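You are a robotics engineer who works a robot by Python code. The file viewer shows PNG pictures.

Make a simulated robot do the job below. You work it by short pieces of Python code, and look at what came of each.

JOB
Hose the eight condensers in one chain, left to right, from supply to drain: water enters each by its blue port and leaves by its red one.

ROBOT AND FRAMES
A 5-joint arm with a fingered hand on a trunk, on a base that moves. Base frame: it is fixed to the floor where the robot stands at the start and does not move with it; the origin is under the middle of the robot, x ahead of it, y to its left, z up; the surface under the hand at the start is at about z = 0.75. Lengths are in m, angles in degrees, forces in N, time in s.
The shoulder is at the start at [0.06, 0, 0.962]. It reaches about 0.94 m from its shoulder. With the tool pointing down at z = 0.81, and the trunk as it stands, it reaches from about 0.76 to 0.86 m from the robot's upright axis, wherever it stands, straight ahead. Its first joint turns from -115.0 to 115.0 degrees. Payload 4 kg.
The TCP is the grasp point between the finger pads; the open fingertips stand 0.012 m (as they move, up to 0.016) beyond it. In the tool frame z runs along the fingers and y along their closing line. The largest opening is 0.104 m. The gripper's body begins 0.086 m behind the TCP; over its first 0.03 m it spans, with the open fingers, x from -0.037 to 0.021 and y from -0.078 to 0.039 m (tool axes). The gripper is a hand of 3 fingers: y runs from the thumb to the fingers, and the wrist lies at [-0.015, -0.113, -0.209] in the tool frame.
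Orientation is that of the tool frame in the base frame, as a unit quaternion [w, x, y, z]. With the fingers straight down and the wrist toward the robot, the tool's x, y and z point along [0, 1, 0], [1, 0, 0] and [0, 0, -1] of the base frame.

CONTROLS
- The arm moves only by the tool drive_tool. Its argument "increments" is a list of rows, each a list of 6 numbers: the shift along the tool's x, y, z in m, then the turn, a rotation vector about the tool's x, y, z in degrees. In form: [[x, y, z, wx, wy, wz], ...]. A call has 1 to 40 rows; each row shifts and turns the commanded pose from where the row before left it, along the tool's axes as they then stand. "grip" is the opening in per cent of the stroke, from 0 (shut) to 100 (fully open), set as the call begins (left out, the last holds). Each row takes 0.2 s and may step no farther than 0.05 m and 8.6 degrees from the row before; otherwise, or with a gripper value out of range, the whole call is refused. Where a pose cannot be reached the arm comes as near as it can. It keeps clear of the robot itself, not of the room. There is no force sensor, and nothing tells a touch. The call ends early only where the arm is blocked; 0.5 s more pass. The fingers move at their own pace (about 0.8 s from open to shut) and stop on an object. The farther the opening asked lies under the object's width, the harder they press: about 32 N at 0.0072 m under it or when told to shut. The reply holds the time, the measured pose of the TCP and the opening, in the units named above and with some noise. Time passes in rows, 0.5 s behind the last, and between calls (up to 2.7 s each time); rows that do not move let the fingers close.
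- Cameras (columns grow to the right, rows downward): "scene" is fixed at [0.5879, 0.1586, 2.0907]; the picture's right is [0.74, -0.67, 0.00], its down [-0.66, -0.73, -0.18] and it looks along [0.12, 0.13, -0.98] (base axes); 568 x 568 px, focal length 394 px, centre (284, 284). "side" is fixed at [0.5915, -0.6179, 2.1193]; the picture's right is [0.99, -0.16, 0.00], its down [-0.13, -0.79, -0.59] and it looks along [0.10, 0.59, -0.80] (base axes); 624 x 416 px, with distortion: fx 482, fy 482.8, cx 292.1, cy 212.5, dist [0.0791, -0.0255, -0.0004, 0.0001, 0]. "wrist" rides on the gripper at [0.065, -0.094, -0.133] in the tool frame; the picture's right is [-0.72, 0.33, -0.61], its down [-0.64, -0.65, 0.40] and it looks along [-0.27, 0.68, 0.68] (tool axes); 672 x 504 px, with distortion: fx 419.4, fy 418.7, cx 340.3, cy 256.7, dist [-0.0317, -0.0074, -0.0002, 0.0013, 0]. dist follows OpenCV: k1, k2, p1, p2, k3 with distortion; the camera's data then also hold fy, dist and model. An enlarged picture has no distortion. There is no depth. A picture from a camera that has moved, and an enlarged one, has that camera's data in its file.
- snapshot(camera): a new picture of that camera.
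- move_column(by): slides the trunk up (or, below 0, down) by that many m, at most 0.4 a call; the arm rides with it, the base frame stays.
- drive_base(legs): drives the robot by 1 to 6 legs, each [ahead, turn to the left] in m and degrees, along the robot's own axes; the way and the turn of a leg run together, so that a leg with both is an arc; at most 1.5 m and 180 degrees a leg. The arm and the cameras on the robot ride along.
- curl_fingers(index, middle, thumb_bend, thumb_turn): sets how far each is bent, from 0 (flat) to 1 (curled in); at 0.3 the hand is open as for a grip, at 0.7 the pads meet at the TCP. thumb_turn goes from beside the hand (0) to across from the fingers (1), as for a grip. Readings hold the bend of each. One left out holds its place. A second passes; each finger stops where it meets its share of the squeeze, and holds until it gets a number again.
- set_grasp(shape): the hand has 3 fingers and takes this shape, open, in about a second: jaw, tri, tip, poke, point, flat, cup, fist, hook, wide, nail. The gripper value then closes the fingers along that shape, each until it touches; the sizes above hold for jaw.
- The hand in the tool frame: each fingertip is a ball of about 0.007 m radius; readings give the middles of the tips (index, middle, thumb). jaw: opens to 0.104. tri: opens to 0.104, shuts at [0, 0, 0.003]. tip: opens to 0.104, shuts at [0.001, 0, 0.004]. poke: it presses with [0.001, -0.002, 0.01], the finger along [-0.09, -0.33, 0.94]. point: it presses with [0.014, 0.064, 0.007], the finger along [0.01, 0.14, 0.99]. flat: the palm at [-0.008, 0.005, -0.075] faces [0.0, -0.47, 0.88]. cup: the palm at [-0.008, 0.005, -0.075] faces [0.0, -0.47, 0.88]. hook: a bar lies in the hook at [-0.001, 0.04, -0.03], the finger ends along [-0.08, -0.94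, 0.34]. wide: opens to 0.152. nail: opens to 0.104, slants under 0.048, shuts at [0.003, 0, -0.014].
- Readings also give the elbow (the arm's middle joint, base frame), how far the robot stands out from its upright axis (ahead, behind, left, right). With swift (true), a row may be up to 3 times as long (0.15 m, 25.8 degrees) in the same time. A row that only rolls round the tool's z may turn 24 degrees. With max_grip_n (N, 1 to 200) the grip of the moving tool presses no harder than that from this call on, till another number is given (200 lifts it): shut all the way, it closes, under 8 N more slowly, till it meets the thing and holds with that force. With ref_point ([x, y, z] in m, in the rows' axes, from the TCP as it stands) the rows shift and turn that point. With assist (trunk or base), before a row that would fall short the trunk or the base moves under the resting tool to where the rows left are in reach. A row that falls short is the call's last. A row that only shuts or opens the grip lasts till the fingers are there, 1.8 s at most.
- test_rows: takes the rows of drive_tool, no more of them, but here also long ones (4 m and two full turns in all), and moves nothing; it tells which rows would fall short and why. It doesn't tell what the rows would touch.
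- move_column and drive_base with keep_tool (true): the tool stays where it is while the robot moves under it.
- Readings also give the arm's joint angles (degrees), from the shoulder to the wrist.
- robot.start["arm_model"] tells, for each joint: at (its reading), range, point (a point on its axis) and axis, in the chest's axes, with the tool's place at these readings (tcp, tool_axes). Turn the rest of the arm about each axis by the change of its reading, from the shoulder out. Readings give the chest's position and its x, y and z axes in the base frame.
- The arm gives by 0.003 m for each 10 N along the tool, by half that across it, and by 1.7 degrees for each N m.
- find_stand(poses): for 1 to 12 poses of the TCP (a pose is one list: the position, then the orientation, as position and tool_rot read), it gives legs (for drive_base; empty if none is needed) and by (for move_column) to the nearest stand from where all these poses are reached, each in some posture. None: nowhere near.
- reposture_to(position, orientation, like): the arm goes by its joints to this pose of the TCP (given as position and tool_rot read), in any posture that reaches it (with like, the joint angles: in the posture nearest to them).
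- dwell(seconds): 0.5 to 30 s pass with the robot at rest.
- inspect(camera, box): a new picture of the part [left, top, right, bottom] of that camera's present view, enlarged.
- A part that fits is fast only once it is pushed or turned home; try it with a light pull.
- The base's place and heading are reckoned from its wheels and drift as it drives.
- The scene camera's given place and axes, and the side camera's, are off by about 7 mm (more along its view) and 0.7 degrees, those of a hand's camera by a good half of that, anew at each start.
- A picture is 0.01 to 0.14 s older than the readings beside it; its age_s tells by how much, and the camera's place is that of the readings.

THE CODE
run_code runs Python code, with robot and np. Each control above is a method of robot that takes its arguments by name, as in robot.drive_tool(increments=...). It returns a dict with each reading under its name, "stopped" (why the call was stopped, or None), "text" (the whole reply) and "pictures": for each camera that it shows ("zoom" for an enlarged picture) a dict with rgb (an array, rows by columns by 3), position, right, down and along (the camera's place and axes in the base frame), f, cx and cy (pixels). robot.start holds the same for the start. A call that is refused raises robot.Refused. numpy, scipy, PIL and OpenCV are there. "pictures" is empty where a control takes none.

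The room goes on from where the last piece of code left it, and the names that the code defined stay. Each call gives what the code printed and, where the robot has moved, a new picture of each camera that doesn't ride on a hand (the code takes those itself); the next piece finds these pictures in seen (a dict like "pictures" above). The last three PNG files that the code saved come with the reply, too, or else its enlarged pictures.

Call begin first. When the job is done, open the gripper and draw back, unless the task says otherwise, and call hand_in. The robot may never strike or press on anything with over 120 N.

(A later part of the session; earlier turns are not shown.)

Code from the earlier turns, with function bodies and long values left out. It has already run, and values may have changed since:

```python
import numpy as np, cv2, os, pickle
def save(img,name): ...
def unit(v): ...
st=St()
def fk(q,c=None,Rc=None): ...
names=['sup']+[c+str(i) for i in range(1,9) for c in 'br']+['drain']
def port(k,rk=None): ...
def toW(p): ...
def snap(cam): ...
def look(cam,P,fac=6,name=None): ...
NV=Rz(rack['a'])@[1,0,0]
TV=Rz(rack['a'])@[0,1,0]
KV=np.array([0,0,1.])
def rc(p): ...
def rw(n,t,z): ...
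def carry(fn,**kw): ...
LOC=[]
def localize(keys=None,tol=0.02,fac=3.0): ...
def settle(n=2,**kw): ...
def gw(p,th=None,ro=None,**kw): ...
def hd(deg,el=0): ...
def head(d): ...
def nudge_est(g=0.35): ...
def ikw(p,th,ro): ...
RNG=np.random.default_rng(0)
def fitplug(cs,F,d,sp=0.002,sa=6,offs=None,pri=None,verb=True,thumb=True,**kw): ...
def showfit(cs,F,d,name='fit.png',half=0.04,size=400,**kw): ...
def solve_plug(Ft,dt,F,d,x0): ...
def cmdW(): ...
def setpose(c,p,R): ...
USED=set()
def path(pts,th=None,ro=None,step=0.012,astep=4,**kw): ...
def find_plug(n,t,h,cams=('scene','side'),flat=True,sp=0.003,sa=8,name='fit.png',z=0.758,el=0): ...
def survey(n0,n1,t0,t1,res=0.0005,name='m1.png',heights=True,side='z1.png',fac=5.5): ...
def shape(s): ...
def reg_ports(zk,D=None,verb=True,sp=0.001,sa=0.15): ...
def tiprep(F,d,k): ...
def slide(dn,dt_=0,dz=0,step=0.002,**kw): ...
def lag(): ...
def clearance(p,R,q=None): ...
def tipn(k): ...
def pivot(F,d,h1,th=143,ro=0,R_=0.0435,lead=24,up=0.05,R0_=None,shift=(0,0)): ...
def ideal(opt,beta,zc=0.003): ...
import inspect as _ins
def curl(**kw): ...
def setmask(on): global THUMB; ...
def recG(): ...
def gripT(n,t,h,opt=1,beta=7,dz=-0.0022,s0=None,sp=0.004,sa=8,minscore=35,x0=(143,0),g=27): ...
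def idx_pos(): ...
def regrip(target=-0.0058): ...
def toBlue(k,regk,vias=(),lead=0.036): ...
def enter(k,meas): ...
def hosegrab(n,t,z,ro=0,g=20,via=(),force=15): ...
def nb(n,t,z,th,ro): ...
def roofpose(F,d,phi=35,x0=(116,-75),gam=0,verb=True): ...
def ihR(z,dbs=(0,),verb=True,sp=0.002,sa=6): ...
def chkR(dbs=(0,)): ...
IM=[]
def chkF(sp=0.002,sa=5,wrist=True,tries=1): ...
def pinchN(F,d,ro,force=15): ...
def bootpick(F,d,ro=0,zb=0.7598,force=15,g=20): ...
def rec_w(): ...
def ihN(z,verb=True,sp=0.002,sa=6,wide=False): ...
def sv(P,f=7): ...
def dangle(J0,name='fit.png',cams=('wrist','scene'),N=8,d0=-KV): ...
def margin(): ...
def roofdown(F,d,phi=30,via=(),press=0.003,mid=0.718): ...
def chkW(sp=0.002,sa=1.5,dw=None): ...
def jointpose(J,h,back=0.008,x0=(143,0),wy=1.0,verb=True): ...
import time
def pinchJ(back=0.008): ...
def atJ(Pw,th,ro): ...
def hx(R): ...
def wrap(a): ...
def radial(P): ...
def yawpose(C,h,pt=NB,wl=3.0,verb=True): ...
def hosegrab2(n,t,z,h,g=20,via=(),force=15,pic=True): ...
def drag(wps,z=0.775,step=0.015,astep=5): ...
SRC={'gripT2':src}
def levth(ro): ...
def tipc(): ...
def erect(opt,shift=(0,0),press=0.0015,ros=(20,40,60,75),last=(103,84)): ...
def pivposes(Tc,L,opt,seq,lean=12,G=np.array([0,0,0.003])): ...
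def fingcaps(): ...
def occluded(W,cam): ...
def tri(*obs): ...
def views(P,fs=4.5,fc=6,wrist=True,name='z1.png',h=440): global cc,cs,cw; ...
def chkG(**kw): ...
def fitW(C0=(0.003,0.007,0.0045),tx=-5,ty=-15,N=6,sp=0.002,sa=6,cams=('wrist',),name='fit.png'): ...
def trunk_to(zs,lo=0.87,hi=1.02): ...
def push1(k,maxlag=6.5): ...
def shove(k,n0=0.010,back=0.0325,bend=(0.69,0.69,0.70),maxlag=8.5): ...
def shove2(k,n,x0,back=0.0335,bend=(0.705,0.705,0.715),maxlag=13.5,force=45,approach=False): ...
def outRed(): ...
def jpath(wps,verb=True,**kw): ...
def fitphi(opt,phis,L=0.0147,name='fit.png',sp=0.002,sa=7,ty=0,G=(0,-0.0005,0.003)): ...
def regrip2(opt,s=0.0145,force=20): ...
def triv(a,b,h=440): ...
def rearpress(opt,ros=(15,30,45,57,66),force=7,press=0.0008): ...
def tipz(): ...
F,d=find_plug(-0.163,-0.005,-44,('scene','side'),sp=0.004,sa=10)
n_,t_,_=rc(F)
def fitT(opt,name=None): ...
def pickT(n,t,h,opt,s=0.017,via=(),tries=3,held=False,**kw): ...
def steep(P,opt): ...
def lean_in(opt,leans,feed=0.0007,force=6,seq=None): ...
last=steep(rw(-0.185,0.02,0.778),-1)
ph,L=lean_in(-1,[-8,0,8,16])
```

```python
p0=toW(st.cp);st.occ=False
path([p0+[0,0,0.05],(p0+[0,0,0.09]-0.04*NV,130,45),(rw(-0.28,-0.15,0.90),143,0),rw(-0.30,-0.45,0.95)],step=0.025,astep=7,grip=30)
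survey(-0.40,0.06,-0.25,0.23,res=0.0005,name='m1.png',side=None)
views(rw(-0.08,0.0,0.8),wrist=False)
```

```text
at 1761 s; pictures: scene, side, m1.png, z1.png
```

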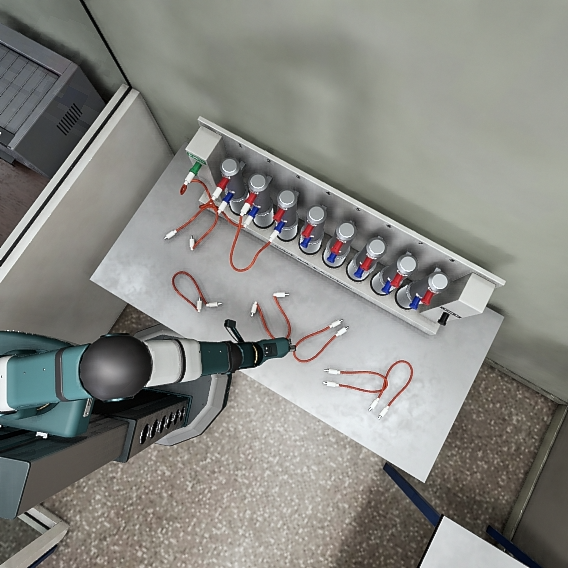

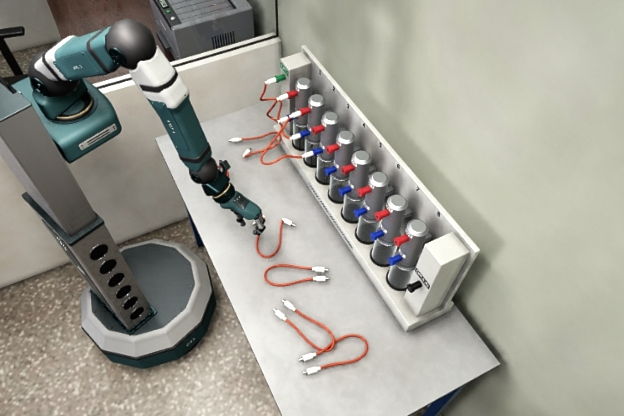

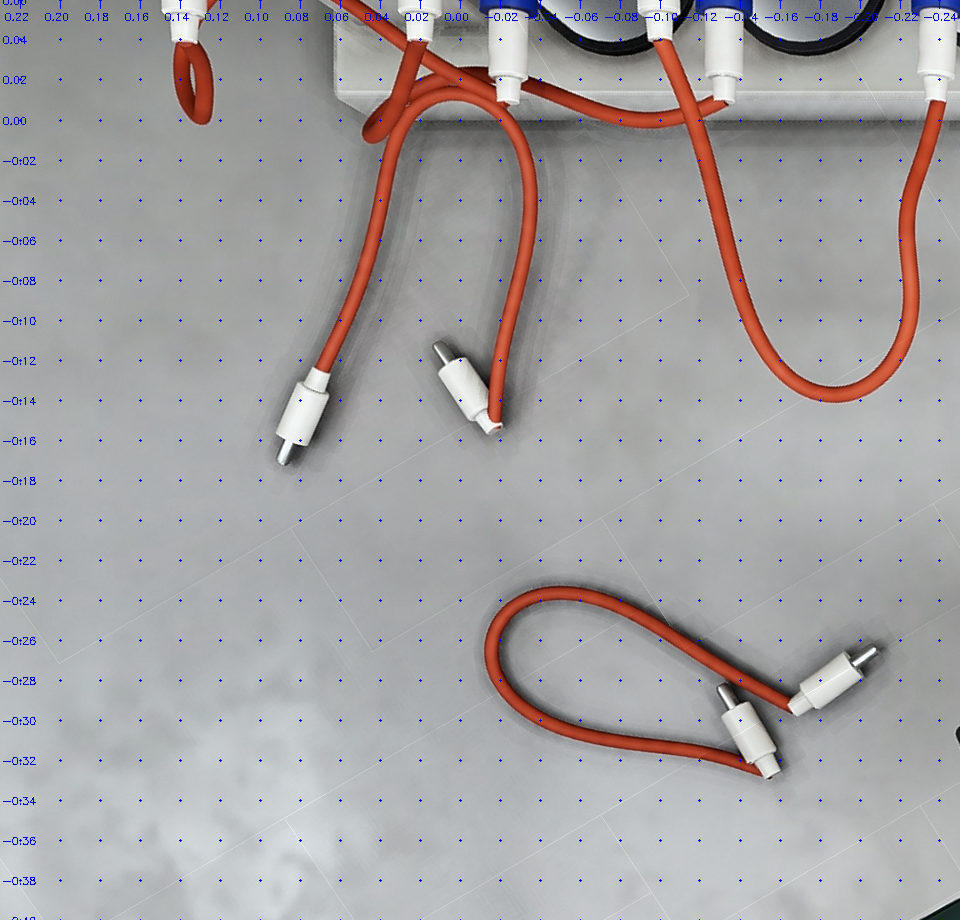

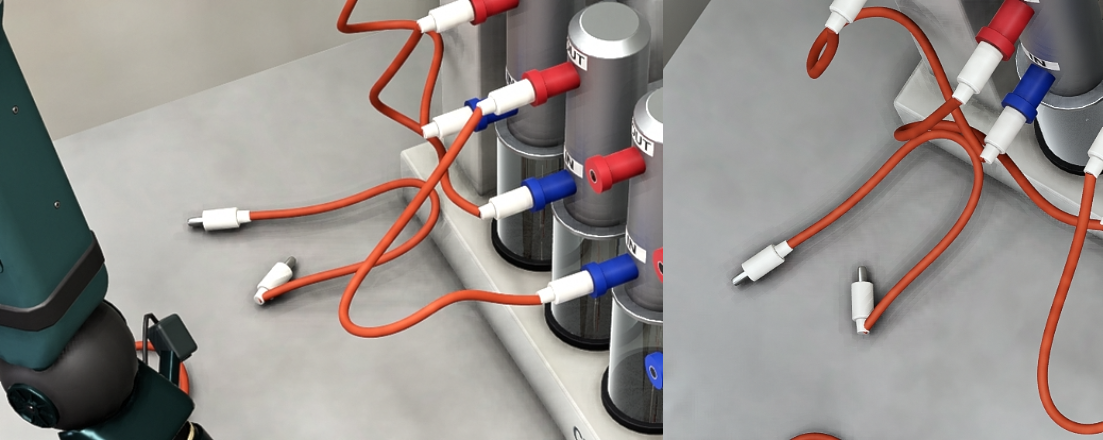

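```python
def basepose():
    c=rc(toW(st.c));h=head(st.T[:3,:3]@st.Rc[:,0])[0];s=rc(toW(st.c+st.Rc@np.array([0.06,0,0])));print('chest',c,'heading',h,'shoulder',s);return c,h,s
basepose()
jpath([(rw(-0.25,0.17,1.13),150,0)])
c,h,s=basepose()
r=carry(robot.drive_base,legs=[[0,float(-90-h)],[0.063,0],[0,70]]);print(r['text']);basepose()
```

```text
chest [-0.6858 -0.0673  1.3211] heading 20.2 shoulder [-0.6295 -0.0466  1.3211]
max n below 1.13: -0.14487122064128904 min z 0.9579336345047051
chest [-0.6857 -0.0669  1.3211] heading 20.2 shoulder [-0.6294 -0.0462  1.3211]
clock: 1775.0
position: [0.6269, 0.4452, 1.1312]
tool_rot: [-0.041, 0.674, 0.736, -0.045]
finger_gap: 0.0293
shape: jaw
bend: [0.58, 0.58, 0.59, 1.0]
fingertips: [[0.0064, 0.0217, 0.0037], [-0.0105, 0.0238, 0.0041], [-0.0002, -0.0226, 0.0027]]
joint angles: [-7.6, 16.8, 0.0, 131.7, 0.0, 1.6, 0.0]
elbow: [0.3272, 0.4021, 1.6345]
trunk travel left (down, up): [-0.833, 0.157]
robot x, y, heading: [0.1302, 0.3952, -2.6]
stands out: [0.558, 0.286, 0.326, 0.326]
chest position: [0.1316, 0.3946, 1.3207]
chest axes: [[0.999, -0.0447, 0.0], [0.0447, 0.999, -0.0002], [0.0, 0.0002, 1.0]]
chest [-0.6864 -0.1284  1.3208] heading -19.6 shoulder [-0.6299 -0.1486  1.3208]
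at 1775 s; pictures: scene, side
```

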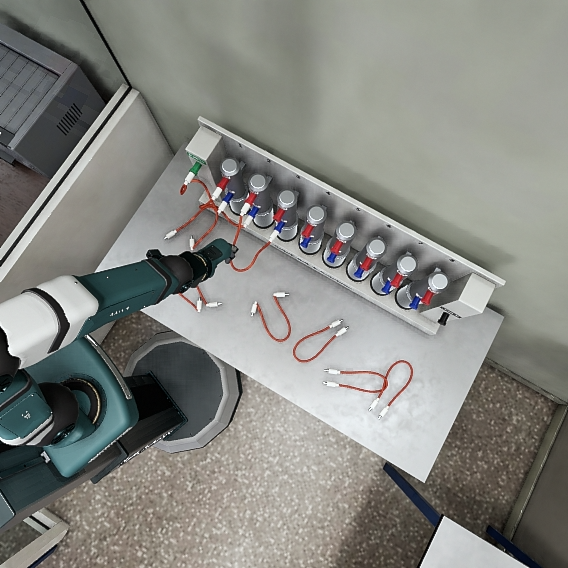

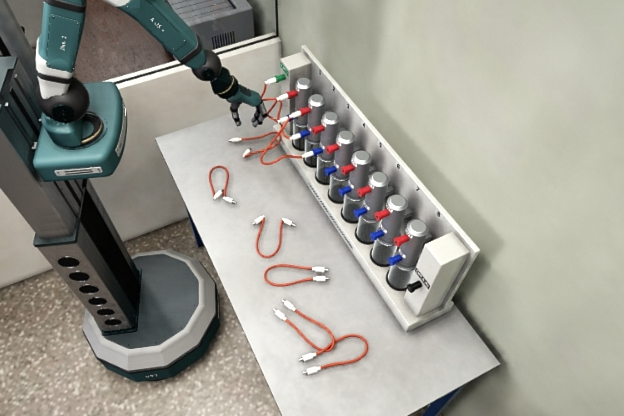

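```python
def relocalize(poses):
    LOC.clear();st.Tp=st.T.copy();settle(1);nudge_est(0.6)
    for n,t,z,th in poses:
        path([(rw(n,t,z),th,0)],step=0.03,astep=7);settle(1);nudge_est(0.3)
        localize([k for k in names if k not in USED])
path([(rw(-0.22,-0.36,1.13),140,0)],step=0.03)
relocalize([(-0.19,-0.40,1.03,127),(-0.17,-0.52,1.0,128),(-0.15,-0.62,1.04,125)])
basepose()
survey(-0.36,-0.02,-0.66,-0.24,res=0.0005,name='m1.png',side=None)
```

```text
holes ['b4', 'r4', 'b5', 'r5', 'b6', 'r6']
T [ 0.0035  0.0006  0.0002 -0.1815] cost 0.2 views 1 tcp shift mm [1.7 1.  0.1] base [-0.6852 -0.1301  1.3209]
holes ['b5', 'b6', 'r6', 'b7', 'r7', 'b8', 'r8']
T [ 0.0037  0.0003  0.0002 -0.164 ] cost 0.4 views 2 tcp shift mm [ 0.2 -0.1  0. ] base [-0.6854 -0.1302  1.3209]
holes ['b6', 'r6', 'b7', 'r7', 'b8', 'r8']
T [ 0.0034  0.0006 -0.     -0.1779] cost 1.7 views 3 tcp shift mm [-0.3  0.  -0.2] base [-0.6855 -0.13    1.3207]
chest [-0.6855 -0.13    1.3207] heading -19.5 shoulder [-0.6289 -0.15    1.3207]
at 1783 s; pictures: scene, side, m1.png
```

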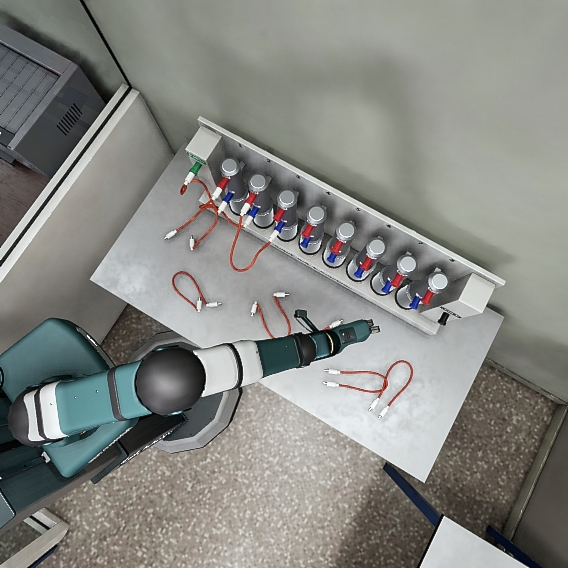

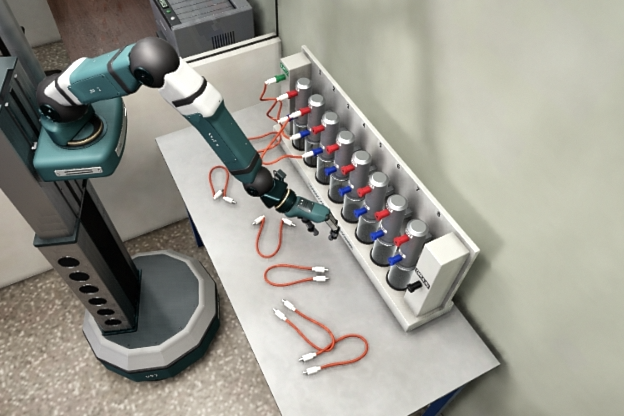

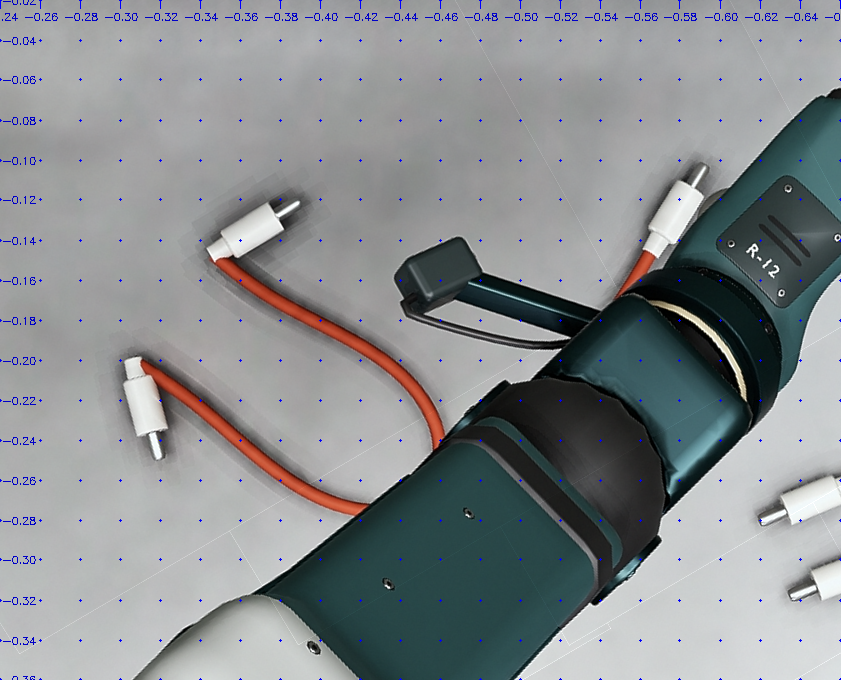

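```python
st.occ=False
path([(rw(-0.22,-0.50,0.95),143,0)],step=0.03)
F,d=find_plug(-0.128,-0.378,-57,('scene','side'),sp=0.003,sa=6)
path([rw(-0.16,-0.42,0.86)],step=0.03)
pivot(F,d,58,up=0.04)
path([rw(-0.17,-0.38,0.83),rw(-0.2,-0.56,0.92)],step=0.03)
survey(-0.32,-0.05,-0.50,-0.24,res=0.0004,name='m1.png',side=None)
```

```text
scene score 75 off 0.2 mm depth 1.0 mm, in-view angle 0.0
  side score 36 off 0.2 mm depth -0.4 mm, in-view angle -0.0
plug [-0.128  -0.3777  0.758 ] (np.float64(-58.4), np.float64(-0.3))
t 1797.3 p [0.7314 0.3794 0.7625] err mm [ 0.3 -0.6 -0. ] fk [0.6 0.4 0.7] ang [ 0.2  0.  -0.1] q [  0.2  84.   88.1 -28.9   0. ] gap 0.0001
at 1801 s; pictures: scene, side, fit.png, m1.png
```

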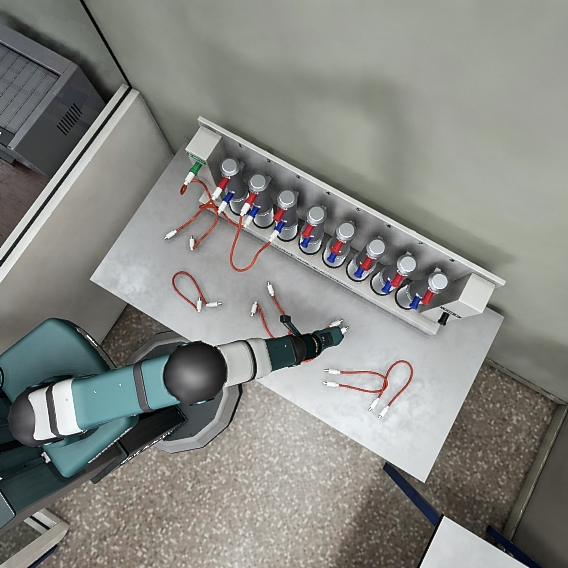

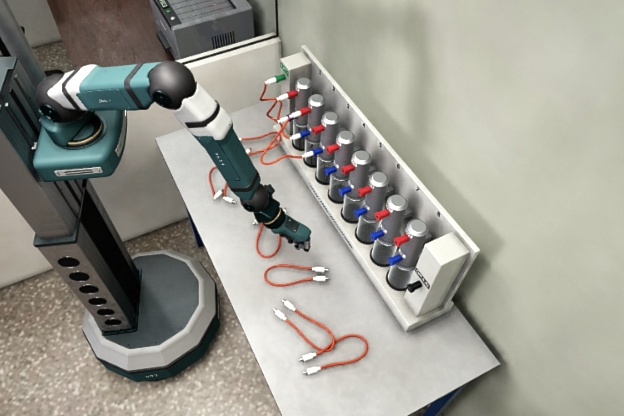

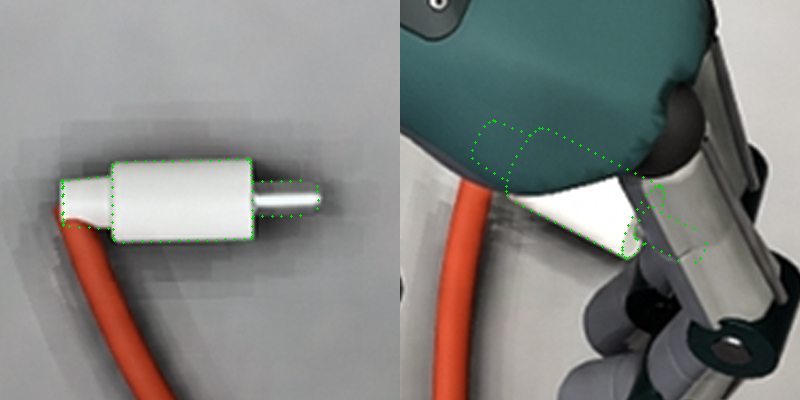

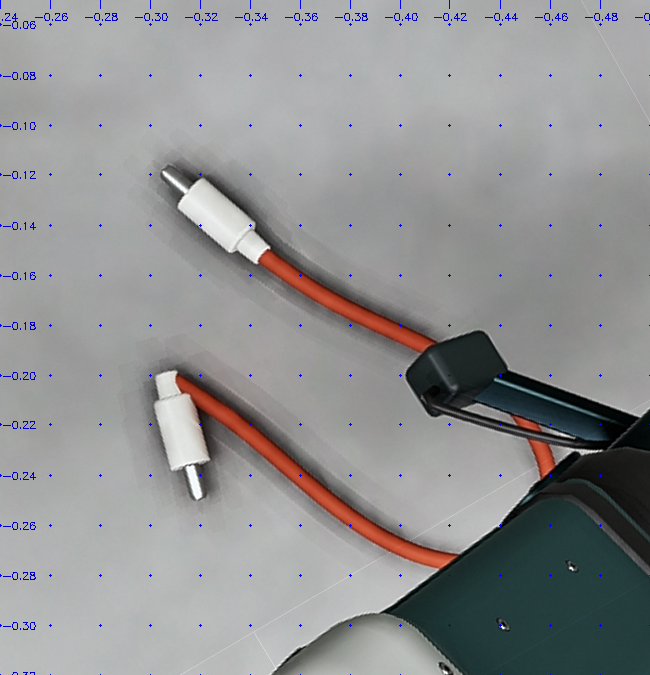

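```python
t0=time.time();c1=look('side',rw(-0.135,-0.325,0.758),7);t1=time.time();c2=look('scene',rw(-0.135,-0.325,0.758),7);t2=time.time()
F,d=fitplug([c1,c2],rw(-0.1275,-0.3165,0.758),hd(49),0.002,4,verb=False);t3=time.time();print(t1-t0,t2-t1,t3-t2,st.score,rc(F),head(d))
src=_ins.getsource(fitplug).replace('def fitplug(','def fitfast(').replace('2500','700').replace('[:120]','[:50]').replace('np.log(121)-np.log(np.arange(1,121))','np.log(51)-np.log(np.arange(1,51))')
src=src.replace("((1.0,(0.7,0.7,0.6,0.5,0.5,0.4,0.4,0.3,0.3,0.25,0.25,0.2)),(0.35,(0.35,0.3,0.3,0.25,0.2,0.2,0.15,0.15,0.15,0.15)),(0.12,(0.15,)*8))","((1.0,(0.7,0.7,0.5,0.5,0.5,0.3,0.3,0.3)),(0.3,(0.3,0.3,0.2,0.2,0.2,0.2)))");SRC['fitfast']=src;exec(src)
t0=time.time();F2,d2=fitfast([c1,c2],F+[0.0015,-0.001,0.001],unit(d+[0.03,0,0.04]),0.002,4,verb=False);print(time.time()-t0,st.score,(F2-F)*1e3,head(d2))
Ft_,dt_=ideal(1,1);shape('jaw');settle(4,grip=15)
for lead in (0.05,0.014,0.0):
    p_,th_,ro_,q_,ok=solve_plug(Ft_,dt_,port('b4')-lead*NV,NV,(180,70));print(round(th_),round(ro_),q_.round(),ok,clearance(p_,ikw(p_,th_,ro_)[0],q_))
```

```text
1.1850295066833496 1.0932636260986328 1.6652662754058838 111.16337952412485 [-0.1274 -0.3165  0.7588] (np.float64(49.2), np.float64(2.7))
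0.24206256866455078 109.02304226124961 [-0.0306  0.0854 -0.1639] (np.float64(49.3), np.float64(3.1))
179 66 [ 5. 68.  0. 67.  0. 44. 66.] True (0.0356, 'hand[74, -100, -134]', 'condenser')
179 67 [ 4. 74.  0. 55.  0. 51. 67.] True (0.0135, 'thumbbase', 'r4')
179 68 [ 4. 77.  0. 48.  0. 54. 68.] True (0.0036, 'thumbbase', 'r4')
at 1805 s; pictures: scene, side, 2868_zoom.png, 2869_zoom.png
```

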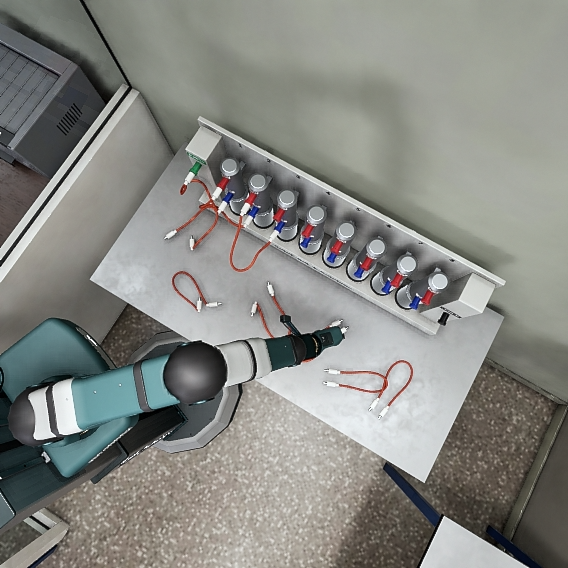

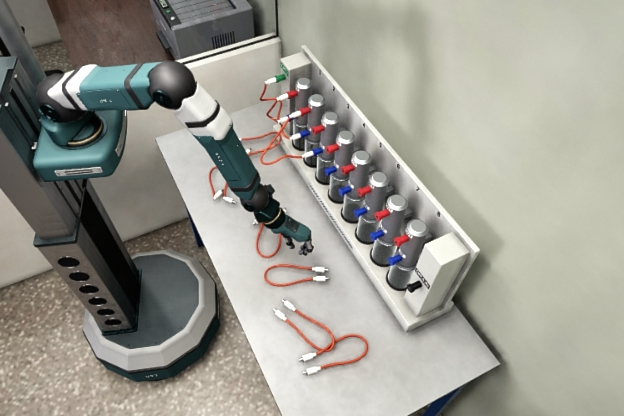

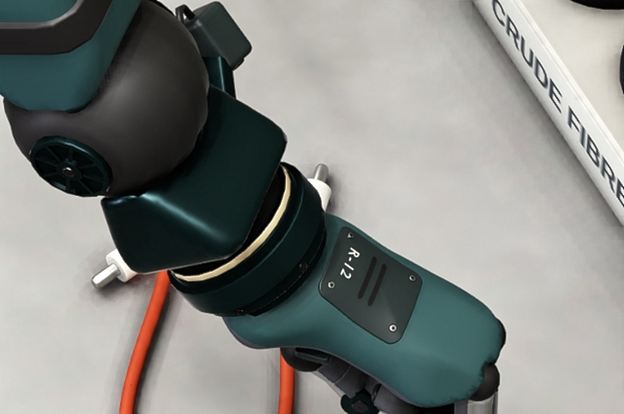

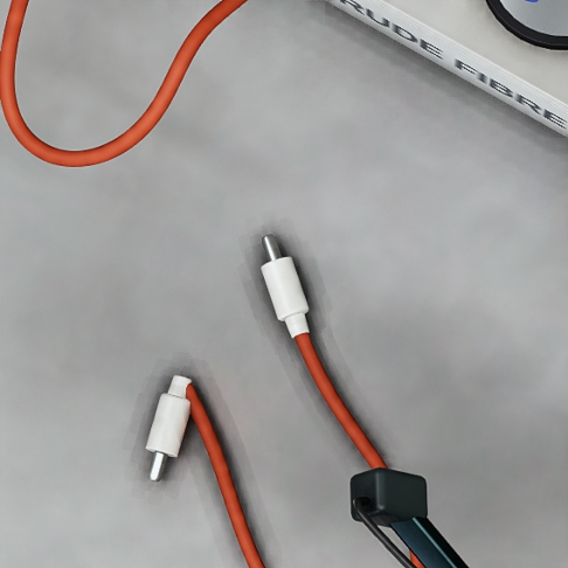

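```python
def pickT(n,t,h,opt,s=0.0125,via=(),tries=3,held=False,beta=2,**kw):
    for i in range(tries):
        if held: settle(2,grip=30);slide(0,0,0.03,step=0.01)
        st.occ=False;gripT2(n,t,h,opt=opt,beta=beta,s0=-s,force=15,gc=0,dz=-0.0026,via=via if i==0 else (),**kw);IM.clear()
        if st.score<30 or abs(st.dt[2])>0.15: st.Ft,st.dt=ideal(opt,beta)
        L=fitT(opt,'fit.png');held=True
        if st.sw>70 and abs(L-s)<0.002 and abs(st.dt[1])<0.12: return True
        n,t,_=rc(st.F);h=head(st.d)[0];print('again: L %.1f'%(L*1e3))
    return False
print(pickT(-0.1274,-0.3165,49,1,s=0.0128,via=[(rw(-0.18,-0.42,0.85),143,0)]))
```

```text
wrist score 106 off 0.2 mm depth -1.7 mm, in-view angle -0.0
plug [-0.1274 -0.3167  0.7583] (np.float64(49.1), np.float64(0.2))
pick th 143 ro 3 psi 17 open 29
lag -0.1 0.1 [ 1.  -0.7  2. ]
  wide score 69 C [-1.2 -0.6  3.2] beta 2.6 psi 3.0
      gap 0.0139 [[6.7, 11.4, 3.1], [-10.5, 11.8, 3.1], [-0.1, -12.8, 2.3]]
t 1812.5 score 118 phi 2.4 ytilt 2.8 C [-2.9 -0.7  3. ] tip [-0.1245 -0.3057  0.7577] [63.1 -0.5] lag [ 1.  -0.7  2. ]
    inside 0.6 mm, to index 11.7 middle 12.9 thumb 12.2, middle ahead -13.1, pinch behind face 9.9
True
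at 1813 s; pictures: scene, side, fit.png
```

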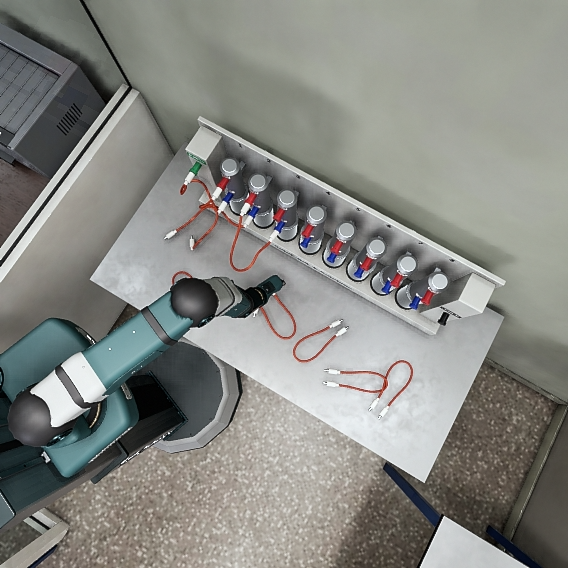

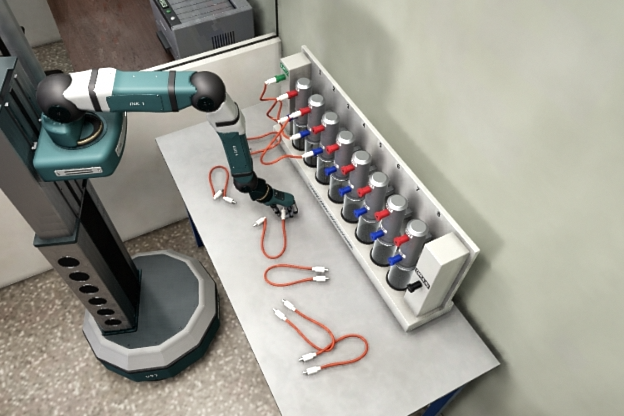

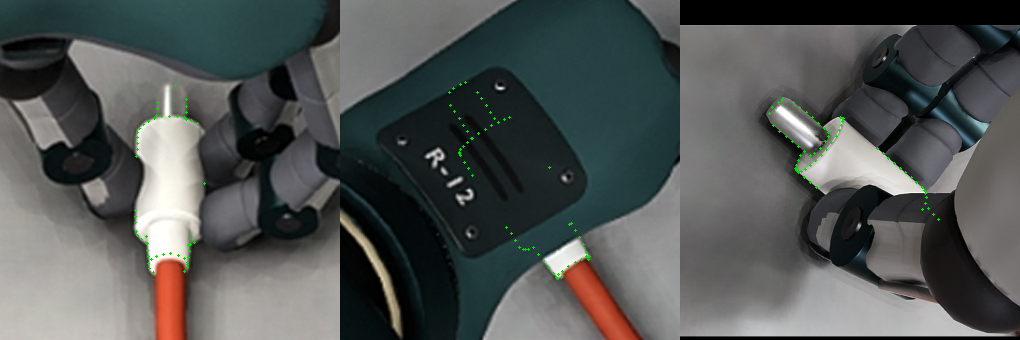

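```python
QL=[]
def measureQ(k,sp=0.002,sa=4):
    pc,Rc_=cmdW();F=pc+Rc_@st.Ft;d=Rc_@st.dt
    cs_=[look('side',F-0.008*d,7),look('scene',F-0.008*d,7),look('wrist',F-0.005*d,3.2)];cs_[2]['wmin']=75
    F,d=fitfast(cs_,F,d,sp,sa,offs=[0,0,0.001],verb=False,thumb=False);st.sw=st.score
    st.Ft,st.dt=Rc_.T@(F-pc),Rc_.T@d;st.F,st.d=F,d;QL.append((cs_,F,d));C=st.Ft-0.0128*st.dt
    print('t %.1f score %.0f'%(st.r['clock'],st.sw),tiprep(F,d,k),'| C',(C*1e3).round(1),'beta %.1f psi %.1f'%(np.degrees(np.arcsin(st.dt[2])),np.degrees(np.arcsin(st.dt[1]))),'tips z',(st.tips[:,2]*1e3).round(1),'gap',st.gap,'lag',lag()[0])
    return tipn(k)
def showQ(name='fit.png',size=270):
    o=st.occ;st.occ=False;save(np.vstack([np.hstack([showfit([c],F,d,None,size=size) for c in cs_]) for cs_,F,d in QL[-4:]]),name);st.occ=o
def tippose(k,n,tilt=0):
    p_,th_,ro_,q_,ok=solve_plug(st.Ft,st.dt,port(k)+n*NV-0.014*hd(0,tilt),hd(0,tilt),(st.cth,st.cro) if abs(st.cro)>30 else (180,68))
    if not ok: raise ValueError('reach')
    return (p_,th_,ro_)
def direct(k,vias=()):
    QL.clear();st.occ=True;setmask(False);m0=st.margin;st.margin=0.0
    try:
        pre=tippose(k,-0.012);p0=toW(st.cp)
        mid=(p0*0.55+pre[0]*0.45-0.012*NV,st.cth*0.55+pre[1]*0.45,st.cro*0.6+pre[2]*0.4)
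        gw(p0+[0,0,0.008],step=0.008,verb=False,grip=0,max_grip_n=32)
        path(list(vias)+[mid,(pre[0]-0.018*NV-0.015*KV,pre[1],pre[2]),pre],step=0.028,astep=6.3)
        for tr in range(3):
            n,lat=measureQ(k,0.0025,5)
            if st.sw<45 or st.gap<0.004: print('lost or unsure');return 0
            path([tippose(k,-0.002),tippose(k,0.0065)],step=0.004,astep=3);n,lat=measureQ(k,0.002,3)
            if n>0.003 and lat<0.002: break
            print('not in');slide(-0.011,step=0.006)
        else: return 0
        for dn in (0.006,0.003,0.003):
            c=clearance(*cmdW())[0]-lag()[0][0]*1e-3
            if c<0.003: print('clearance',c);break
            st.margin=-0.008;slide(dn,step=0.003);n,lat=measureQ(k,0.0015,2)
            if n>0.0093 or lag()[0][0]<-7: break
        return n
    finally: st.margin=m0;showQ()
p0=toW(st.cp)
n=direct('b4',vias=[(p0-0.035*TV+0.03*KV+0.005*NV,148,10)]);print(n)
```

```text
t 1817.0 score 22 tip (n,t,z) [-10.3  -2.6  -1.7] rear (t,z) [-2.5 -1.1] dir [-0.1 -0.7] | C [1.9 2.4 2.8] beta 2.9 psi 3.3 tips z [4.5 2.3 1.8] gap 0.0102 lag [ 0.  -2.6  0.4]
lost or unsure
0
at 1817 s; pictures: scene, side, fit.png
```

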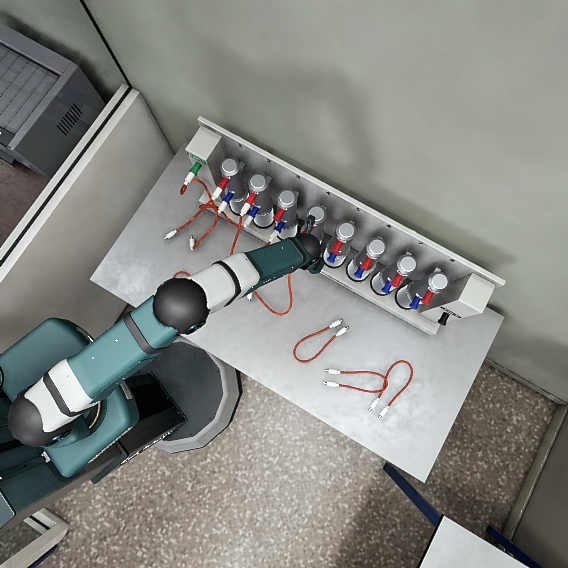

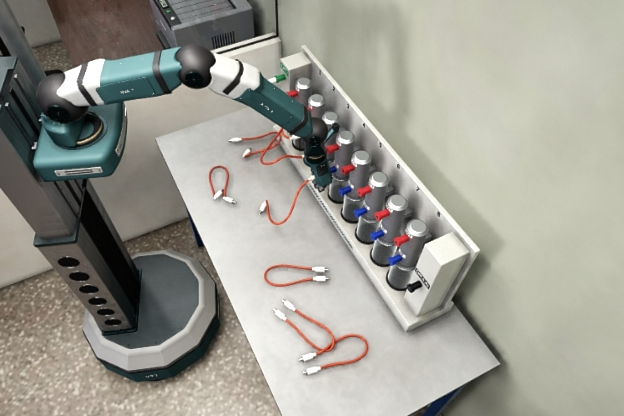

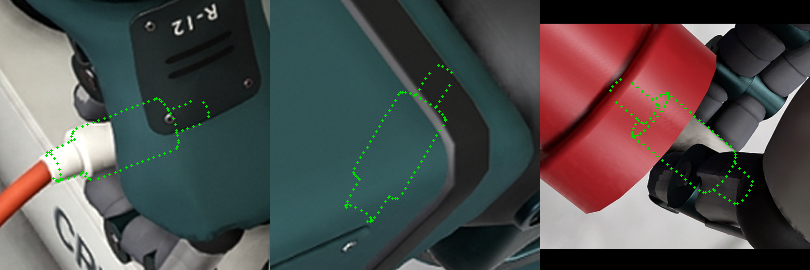

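```python
def measureW(k,regk):
    pc,Rc_=cmdW();F=pc+Rc_@st.Ft
    zw=look('wrist',F,3.2);zw['wmin']=75;zp=look('wrist',port(regk)+0.005*NV,2.6)
    p,R,n=reg_ports([(zp,[regk])],sp=0.001);setpose(zw,p,R)
    st.occ=False;setmask(True);Fw,dw=fitfast([zw],p+R@st.Ft,R@st.dt,0.002,5,verb=False,pri=lambda C,d:(((C-p)@R[:,1]-(st.tips[:2,1].mean()+st.tips[2,1])/2)/0.0008)**2*0.5);st.sw=st.score
    Ftm=R.T@(Fw-p);st.Ft,st.dt=Rc_.T@(Fw-pc),Rc_.T@dw;st.F,st.d=Fw,dw;C=Ftm-0.0128*st.dt;QL.append(([zw],Fw,dw))
    print('t %.1f score %.0f'%(st.r['clock'],st.sw),tiprep(Fw,dw,k),'| C',(C*1e3).round(1),'beta %.1f psi %.1f'%(np.degrees(np.arcsin(st.dt[2])),np.degrees(np.arcsin(st.dt[1]))),'tips',(st.tips*1e3).round(1).tolist(),'gap',st.gap)
    return n
k='b4';st.Ft,st.dt=ideal(1,2);QL.clear();m0=st.margin;st.margin=-0.002
try:
    slide(-0.026,step=0.013);nudge_est(0.7)
    nreg=measureW(k,'r4')
    if st.sw>30 and st.gap>0.004:
        path([tippose(k,-0.003)],step=0.014,astep=4);l0=lag()[0]
        slide(0.0105,step=0.0035);print('lag',l0,lag()[0],'clear',clearance(*cmdW()),st.gap,(st.tips*1e3).round(1).tolist())
finally: st.margin=m0
zs=look('side',port(k)-0.02*NV,7);zw=look('wrist',port(k)-0.015*NV,3)
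Fi=port(k)+(0.0075-0.014)*NV
save(np.hstack([showfit(*QL[0],None,size=420),showfit([zs],Fi,NV,None,size=420),showfit([zw],Fi,NV,None,size=420)]),'fit.png')
```

```text
reg inliers 71/83 shift [ 0.  -0.3 -0.4] [ 0.01  0.   -0.04] rms 0.34
t 1821.1 score 41 tip (n,t,z) [-36.7  -2.5   2.3] rear (t,z) [-1.3 -3.3] dir [-1.4  6.2] | C [ 1.8 -0.4  4.5] beta -2.9 psi -0.5 tips [[7.0, 10.6, 3.8], [-12.0, 11.1, 3.9], [2.1, -12.6, 2.0]] gap 0.0083
lag [ 1.  -0.6  1.4] [-3.7 -0.9 -2.7] clear (0.006, 'thumbbase', 'r4') 0.01 [[5.9, 10.5, 3.7], [-12.6, 13.3, 2.7], [-4.6, -12.6, 2.8]]
at 1825 s; pictures: scene, side, fit.png
```

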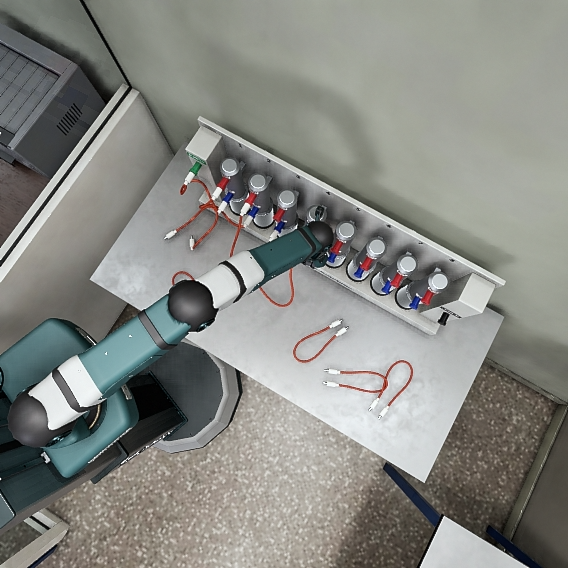

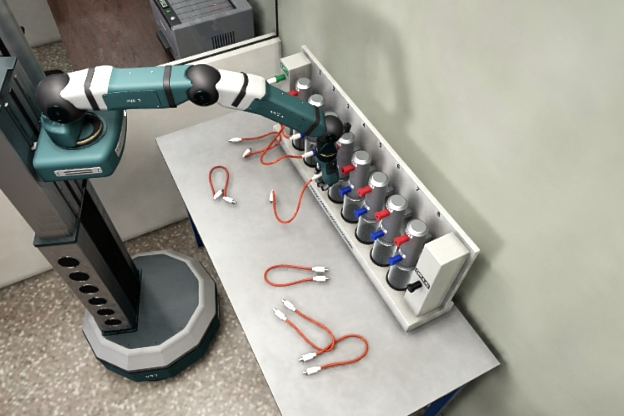

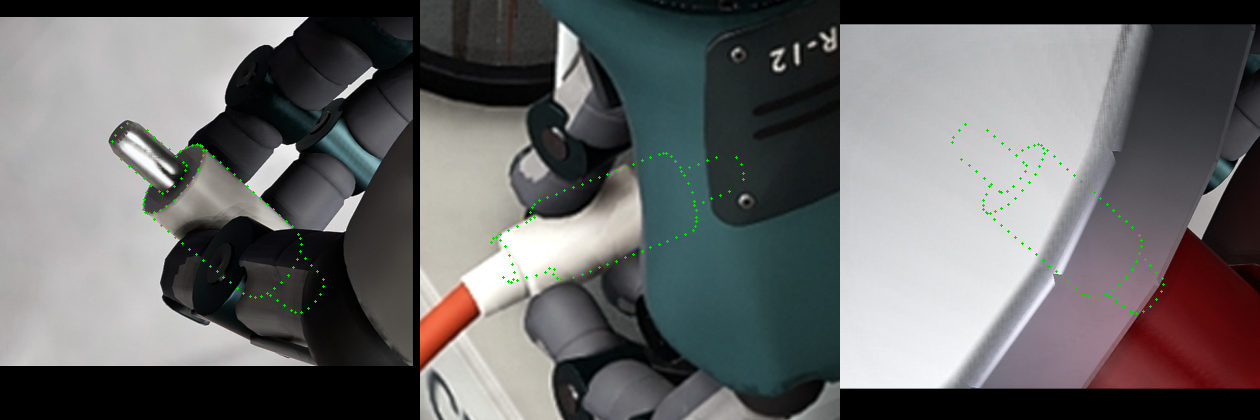

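```python
a=look('side',port(k)-0.02*NV+0.04*KV,5.5);b=look('scene',port(k)-0.02*NV+0.04*KV,7);w=snap('wrist')
st.occ=True;F,d=fitplug([zs:=look('side',port(k)-0.02*NV,7)],port(k)-0.013*hd(0,10),hd(0,10),0.002,5,verb=False,pri=lambda C,d:(((C+0.026*d-port(k))@TV)/0.001)**2+((d@TV)/0.03)**2)
print(st.score,tiprep(F,d,k),lag(),st.gap,st.tips*1e3)
save(np.hstack([cv2.resize(a['rgb'],(660,440)),showfit([zs],F,d,None,size=440),cv2.resize(w['rgb'],(586,440))]),'z1.png')
```

```text
20.33207971448399 tip (n,t,z) [-0.4  0.2  5. ] rear (t,z) [ 0.9 -9.4] dir [-0.8 16.2] (array([-3.7, -0.9, -2.7]), array([ 0.3, -0.3,  0.2])) 0.01 [[  5.9  10.5   3.7]
 [-12.6  13.3   2.7]
 [ -4.6 -12.6   2.8]]
at 1825 s; pictures: z1.png
```

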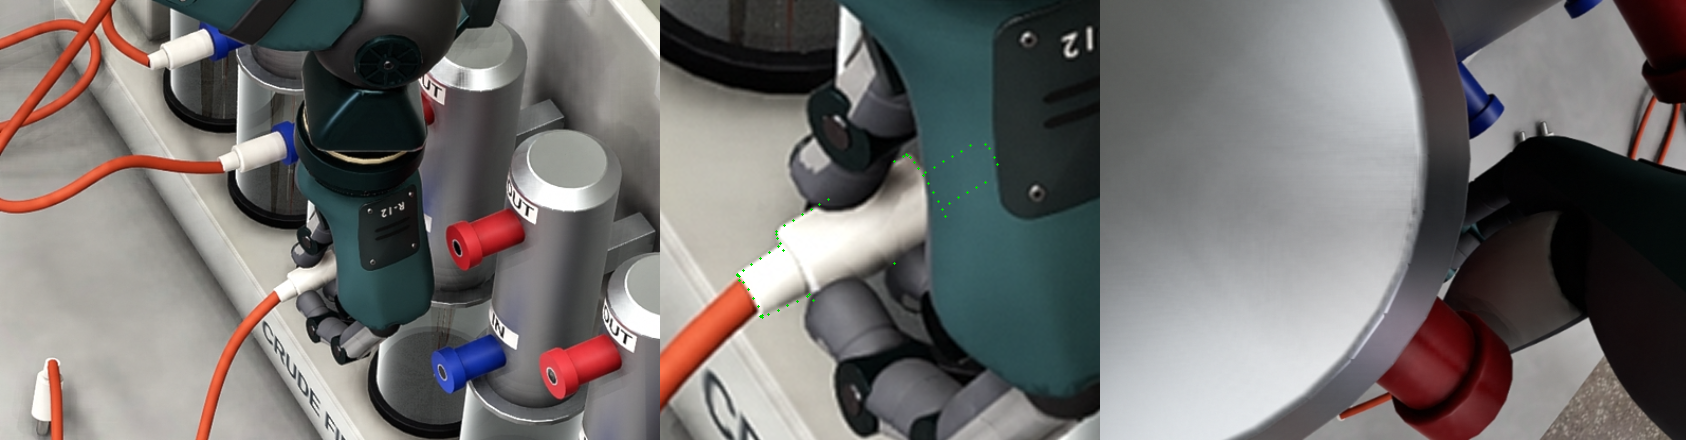

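```python
pc,Rc_=cmdW();l=lag()[0]*1e-3;pa=pc+(l[0]-0.0005)*NV+l[1]*0*TV+(l[2]-0.0007)*KV
Ft,dt=Rc_.T@(F-pa),Rc_.T@d;Ft=Ft+np.array([0.001,0,0]);print(Ft*1e3,dt,np.degrees(np.arcsin(dt[2])))
G=Ft-((Ft-np.array([0,0,0.003]))@dt)*dt;L=(Ft-G)@dt;print(G*1e3,L)
tipT=Ft+0.014*dt
A=pc+(port(k)-0.0012*NV-(pc+Rc_@tipT));B=A+0.0042*NV
dt2=unit(np.array([1,dt[1],0.035]));st.Ft,st.dt=G+L*dt2,dt2
Cp=tippose(k,0.0045,tilt=-2);Dp=tippose(k,0.009);print(st.cth,st.cro,Cp[1:],rc(A),rc(Cp[0]),clearance(Dp[0],*ikw(*Dp)[:2]))
m0=st.margin;st.margin=-0.002
try:
    path([pc-0.0055*NV-0.003*KV,A,B],step=0.004);print('lag',lag()[0],st.gap)
    z1=look('side',port(k)-0.02*NV,7)
    if st.gap>0.004:
        path([Cp,Dp],step=0.0025,astep=2.5);print('lag',lag()[0],st.gap,(st.tips*1e3).round(1).tolist())
finally: st.margin=m0
z2=look('side',port(k)-0.02*NV,7);st.occ=False
save(np.hstack([showfit([z1],port(k)+0.002*NV-0.014*hd(0,16),hd(0,16),None,size=450),showfit([z2],port(k)-0.007*NV,NV,None,size=450)]),'fit.png')
```

```text
[12.2955 -2.8366  0.1674] [ 0.9458 -0.1643 -0.28  ] -16.26078553195992
[ 0.1049 -0.7187  3.7764] 0.012888851789753616
182.83473585624824 64.94062392900678 (np.float64(186.58127653760542), np.float64(75.35104722855489)) [-0.0269 -0.3704  0.9457] [-0.0226 -0.3708  0.9541] (0.0063, 'thumbbase', 'r4')
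lag [-2.   0.9 -0.7] 0.0092
lag [-4.6  3.4 -2.5] 0.0092 [[5.9, 10.5, 3.7], [-11.3, 11.3, 3.5], [-0.9, -12.5, 2.6]]
at 1829 s; pictures: scene, side, fit.png
```

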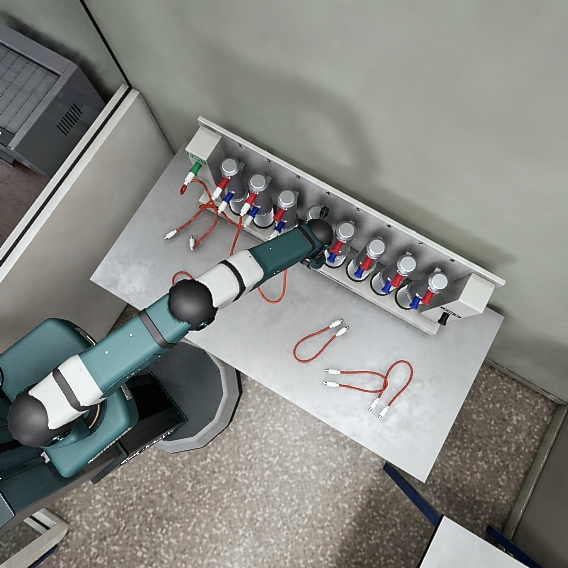

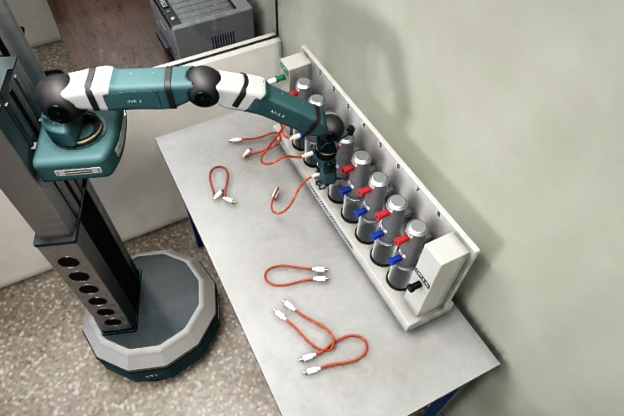

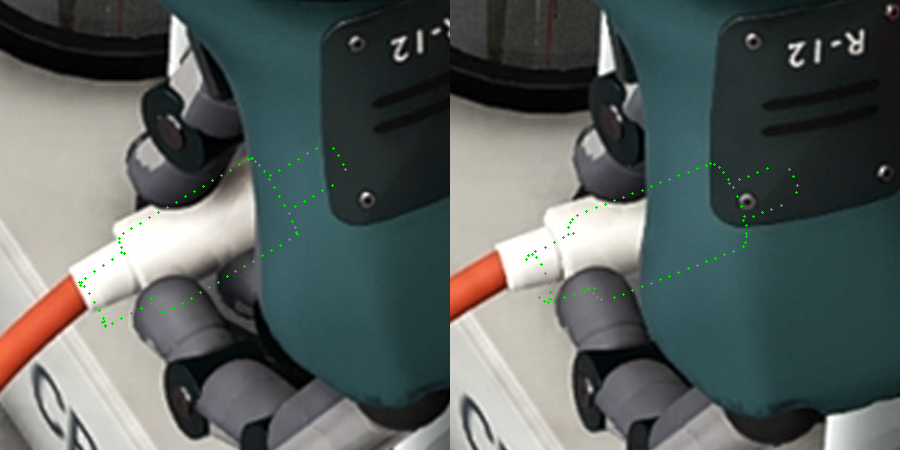

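```python
def fitS(k,n0=0.002,name='fit.png',hole=False):
    pc,Rc_=cmdW();pa=toW((st.p+fk(st.q)[0])/2);T=pa+st.tips@Rc_.T;zs=look('side',port(k)-0.02*NV,7);best=None;st.occ=True
    def pri(C,d):
        c=0
        for P,w in zip(T,(1,0.6,1)):
            v=P-C;r=np.linalg.norm(v-(v*d).sum(1)[:,None]*d,axis=1);c=c+w*((r-0.012)/0.0008)**2
        if hole: Q=C+0.026*d-port(k);c=c+((Q@TV)**2+Q[:,2]**2)/0.0007**2
        return c
    for i in range(5):
        d0=unit(NV+RNG.normal(0,0.06,3)*(i>0));F0=port(k)+n0*NV-0.014*d0+RNG.normal(0,0.0015,3)*(i>0)
        F,d=fitplug([zs],F0,d0,0.003,7,verb=False,pri=pri)
        if best is None or st.score>best[0]: best=(st.score,F,d)
        print('   %.0f'%st.score,tiprep(F,d,k))
    _,F,d=best;st.F,st.d=F,d;st.occ=False;showfit([zs],F,d,name,size=600);print([rc(P).tolist() for P in T]);return F,d
F,d=fitS('b4');print(lag(),clearance(*cmdW()));save(snap('wrist')['rgb'],'w.png')
```

```text
13 tip (n,t,z) [-0.1  1.2 -2.7] rear (t,z) [3.5 3.1] dir [-2.5 -6.4]
   13 tip (n,t,z) [-0.4  1.  -2. ] rear (t,z) [3.1 3.6] dir [-2.3 -6.3]
   15 tip (n,t,z) [ 2.7 -1.6 -0.9] rear (t,z) [4.5 1.9] dir [-6.8 -3.1]
   14 tip (n,t,z) [ 2.7 -0.5 -2.1] rear (t,z) [3.5 3.3] dir [-4.4 -6. ]
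   14 tip (n,t,z) [ 0.2  0.9 -2.1] rear (t,z) [3.8 2.4] dir [-3.1 -5.1]
[[-0.018577648679234702, -0.374038724181131, 0.9408566422847007], [-0.03567567130371134, -0.3722191084492848, 0.9417917330437705], [-0.021582980539944178, -0.35596454549083545, 0.9563723864181305]]
(array([-4.6,  3.4, -2.5]), array([ 0.2, -1.1,  0.3])) (0.0062, 'thumbbase', 'r4')
at 1834 s; pictures: fit.png, w.png
```

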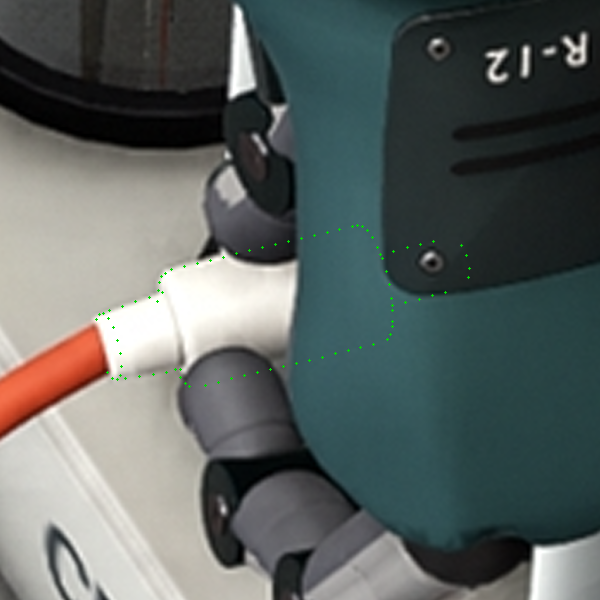

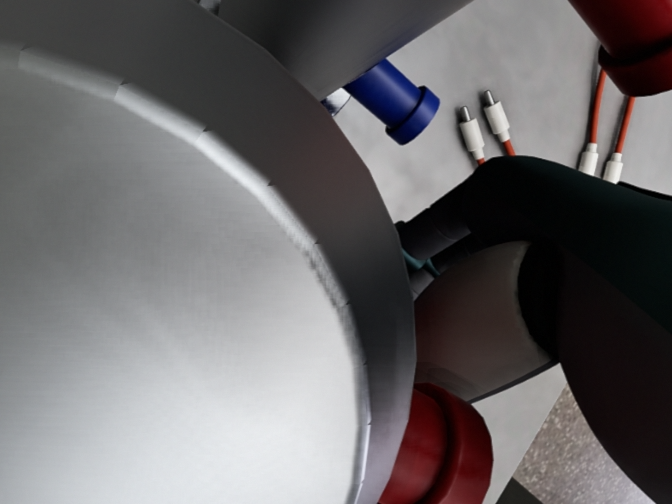

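```python
pc,Rc_=cmdW();G=np.array([0,-0.0008,0.004]);dt2=unit(np.array([1,0.02,0.02]));st.Ft,st.dt=G+0.0105*dt2,dt2
Cp=tippose(k,0.006);Dp=tippose(k,0.0115);print(Cp[1:],rc(pc),rc(Cp[0]),clearance(Dp[0],*ikw(*Dp)[:2]))
m0=st.margin;st.margin=-0.002
try:
    path([Cp],step=0.003,astep=3);print('lag',*lag(),st.gap);z1=look('side',port(k)-0.02*NV,7)
    path([Dp],step=0.003);print('lag',*lag(),st.gap,(st.tips*1e3).round(1).tolist())
finally: st.margin=m0
z2=look('side',port(k)-0.02*NV,7);st.occ=False
save(np.hstack([showfit([z1],port(k)-0.011*NV,NV,None,size=450),showfit([z2],port(k)-0.007*NV,NV,None,size=450)]),'fit.png')
```

```text
(np.float64(178.2926965449122), np.float64(66.5178148992456)) [-0.0182 -0.3708  0.9532] [-0.0186 -0.3709  0.9534] (0.004, 'thumbbase', 'r4')
lag [-3.5  1.2 -1. ] [ 0.1 -0.4 -0. ] 0.0094
lag [-6.5  0.5 -2.3] [ 0.3 -0.5  0.2] 0.0089 [[4.0, 10.8, 2.6], [-11.3, 9.9, 3.1], [-0.5, -11.6, 2.1]]
at 1836 s; pictures: scene, side, fit.png
```

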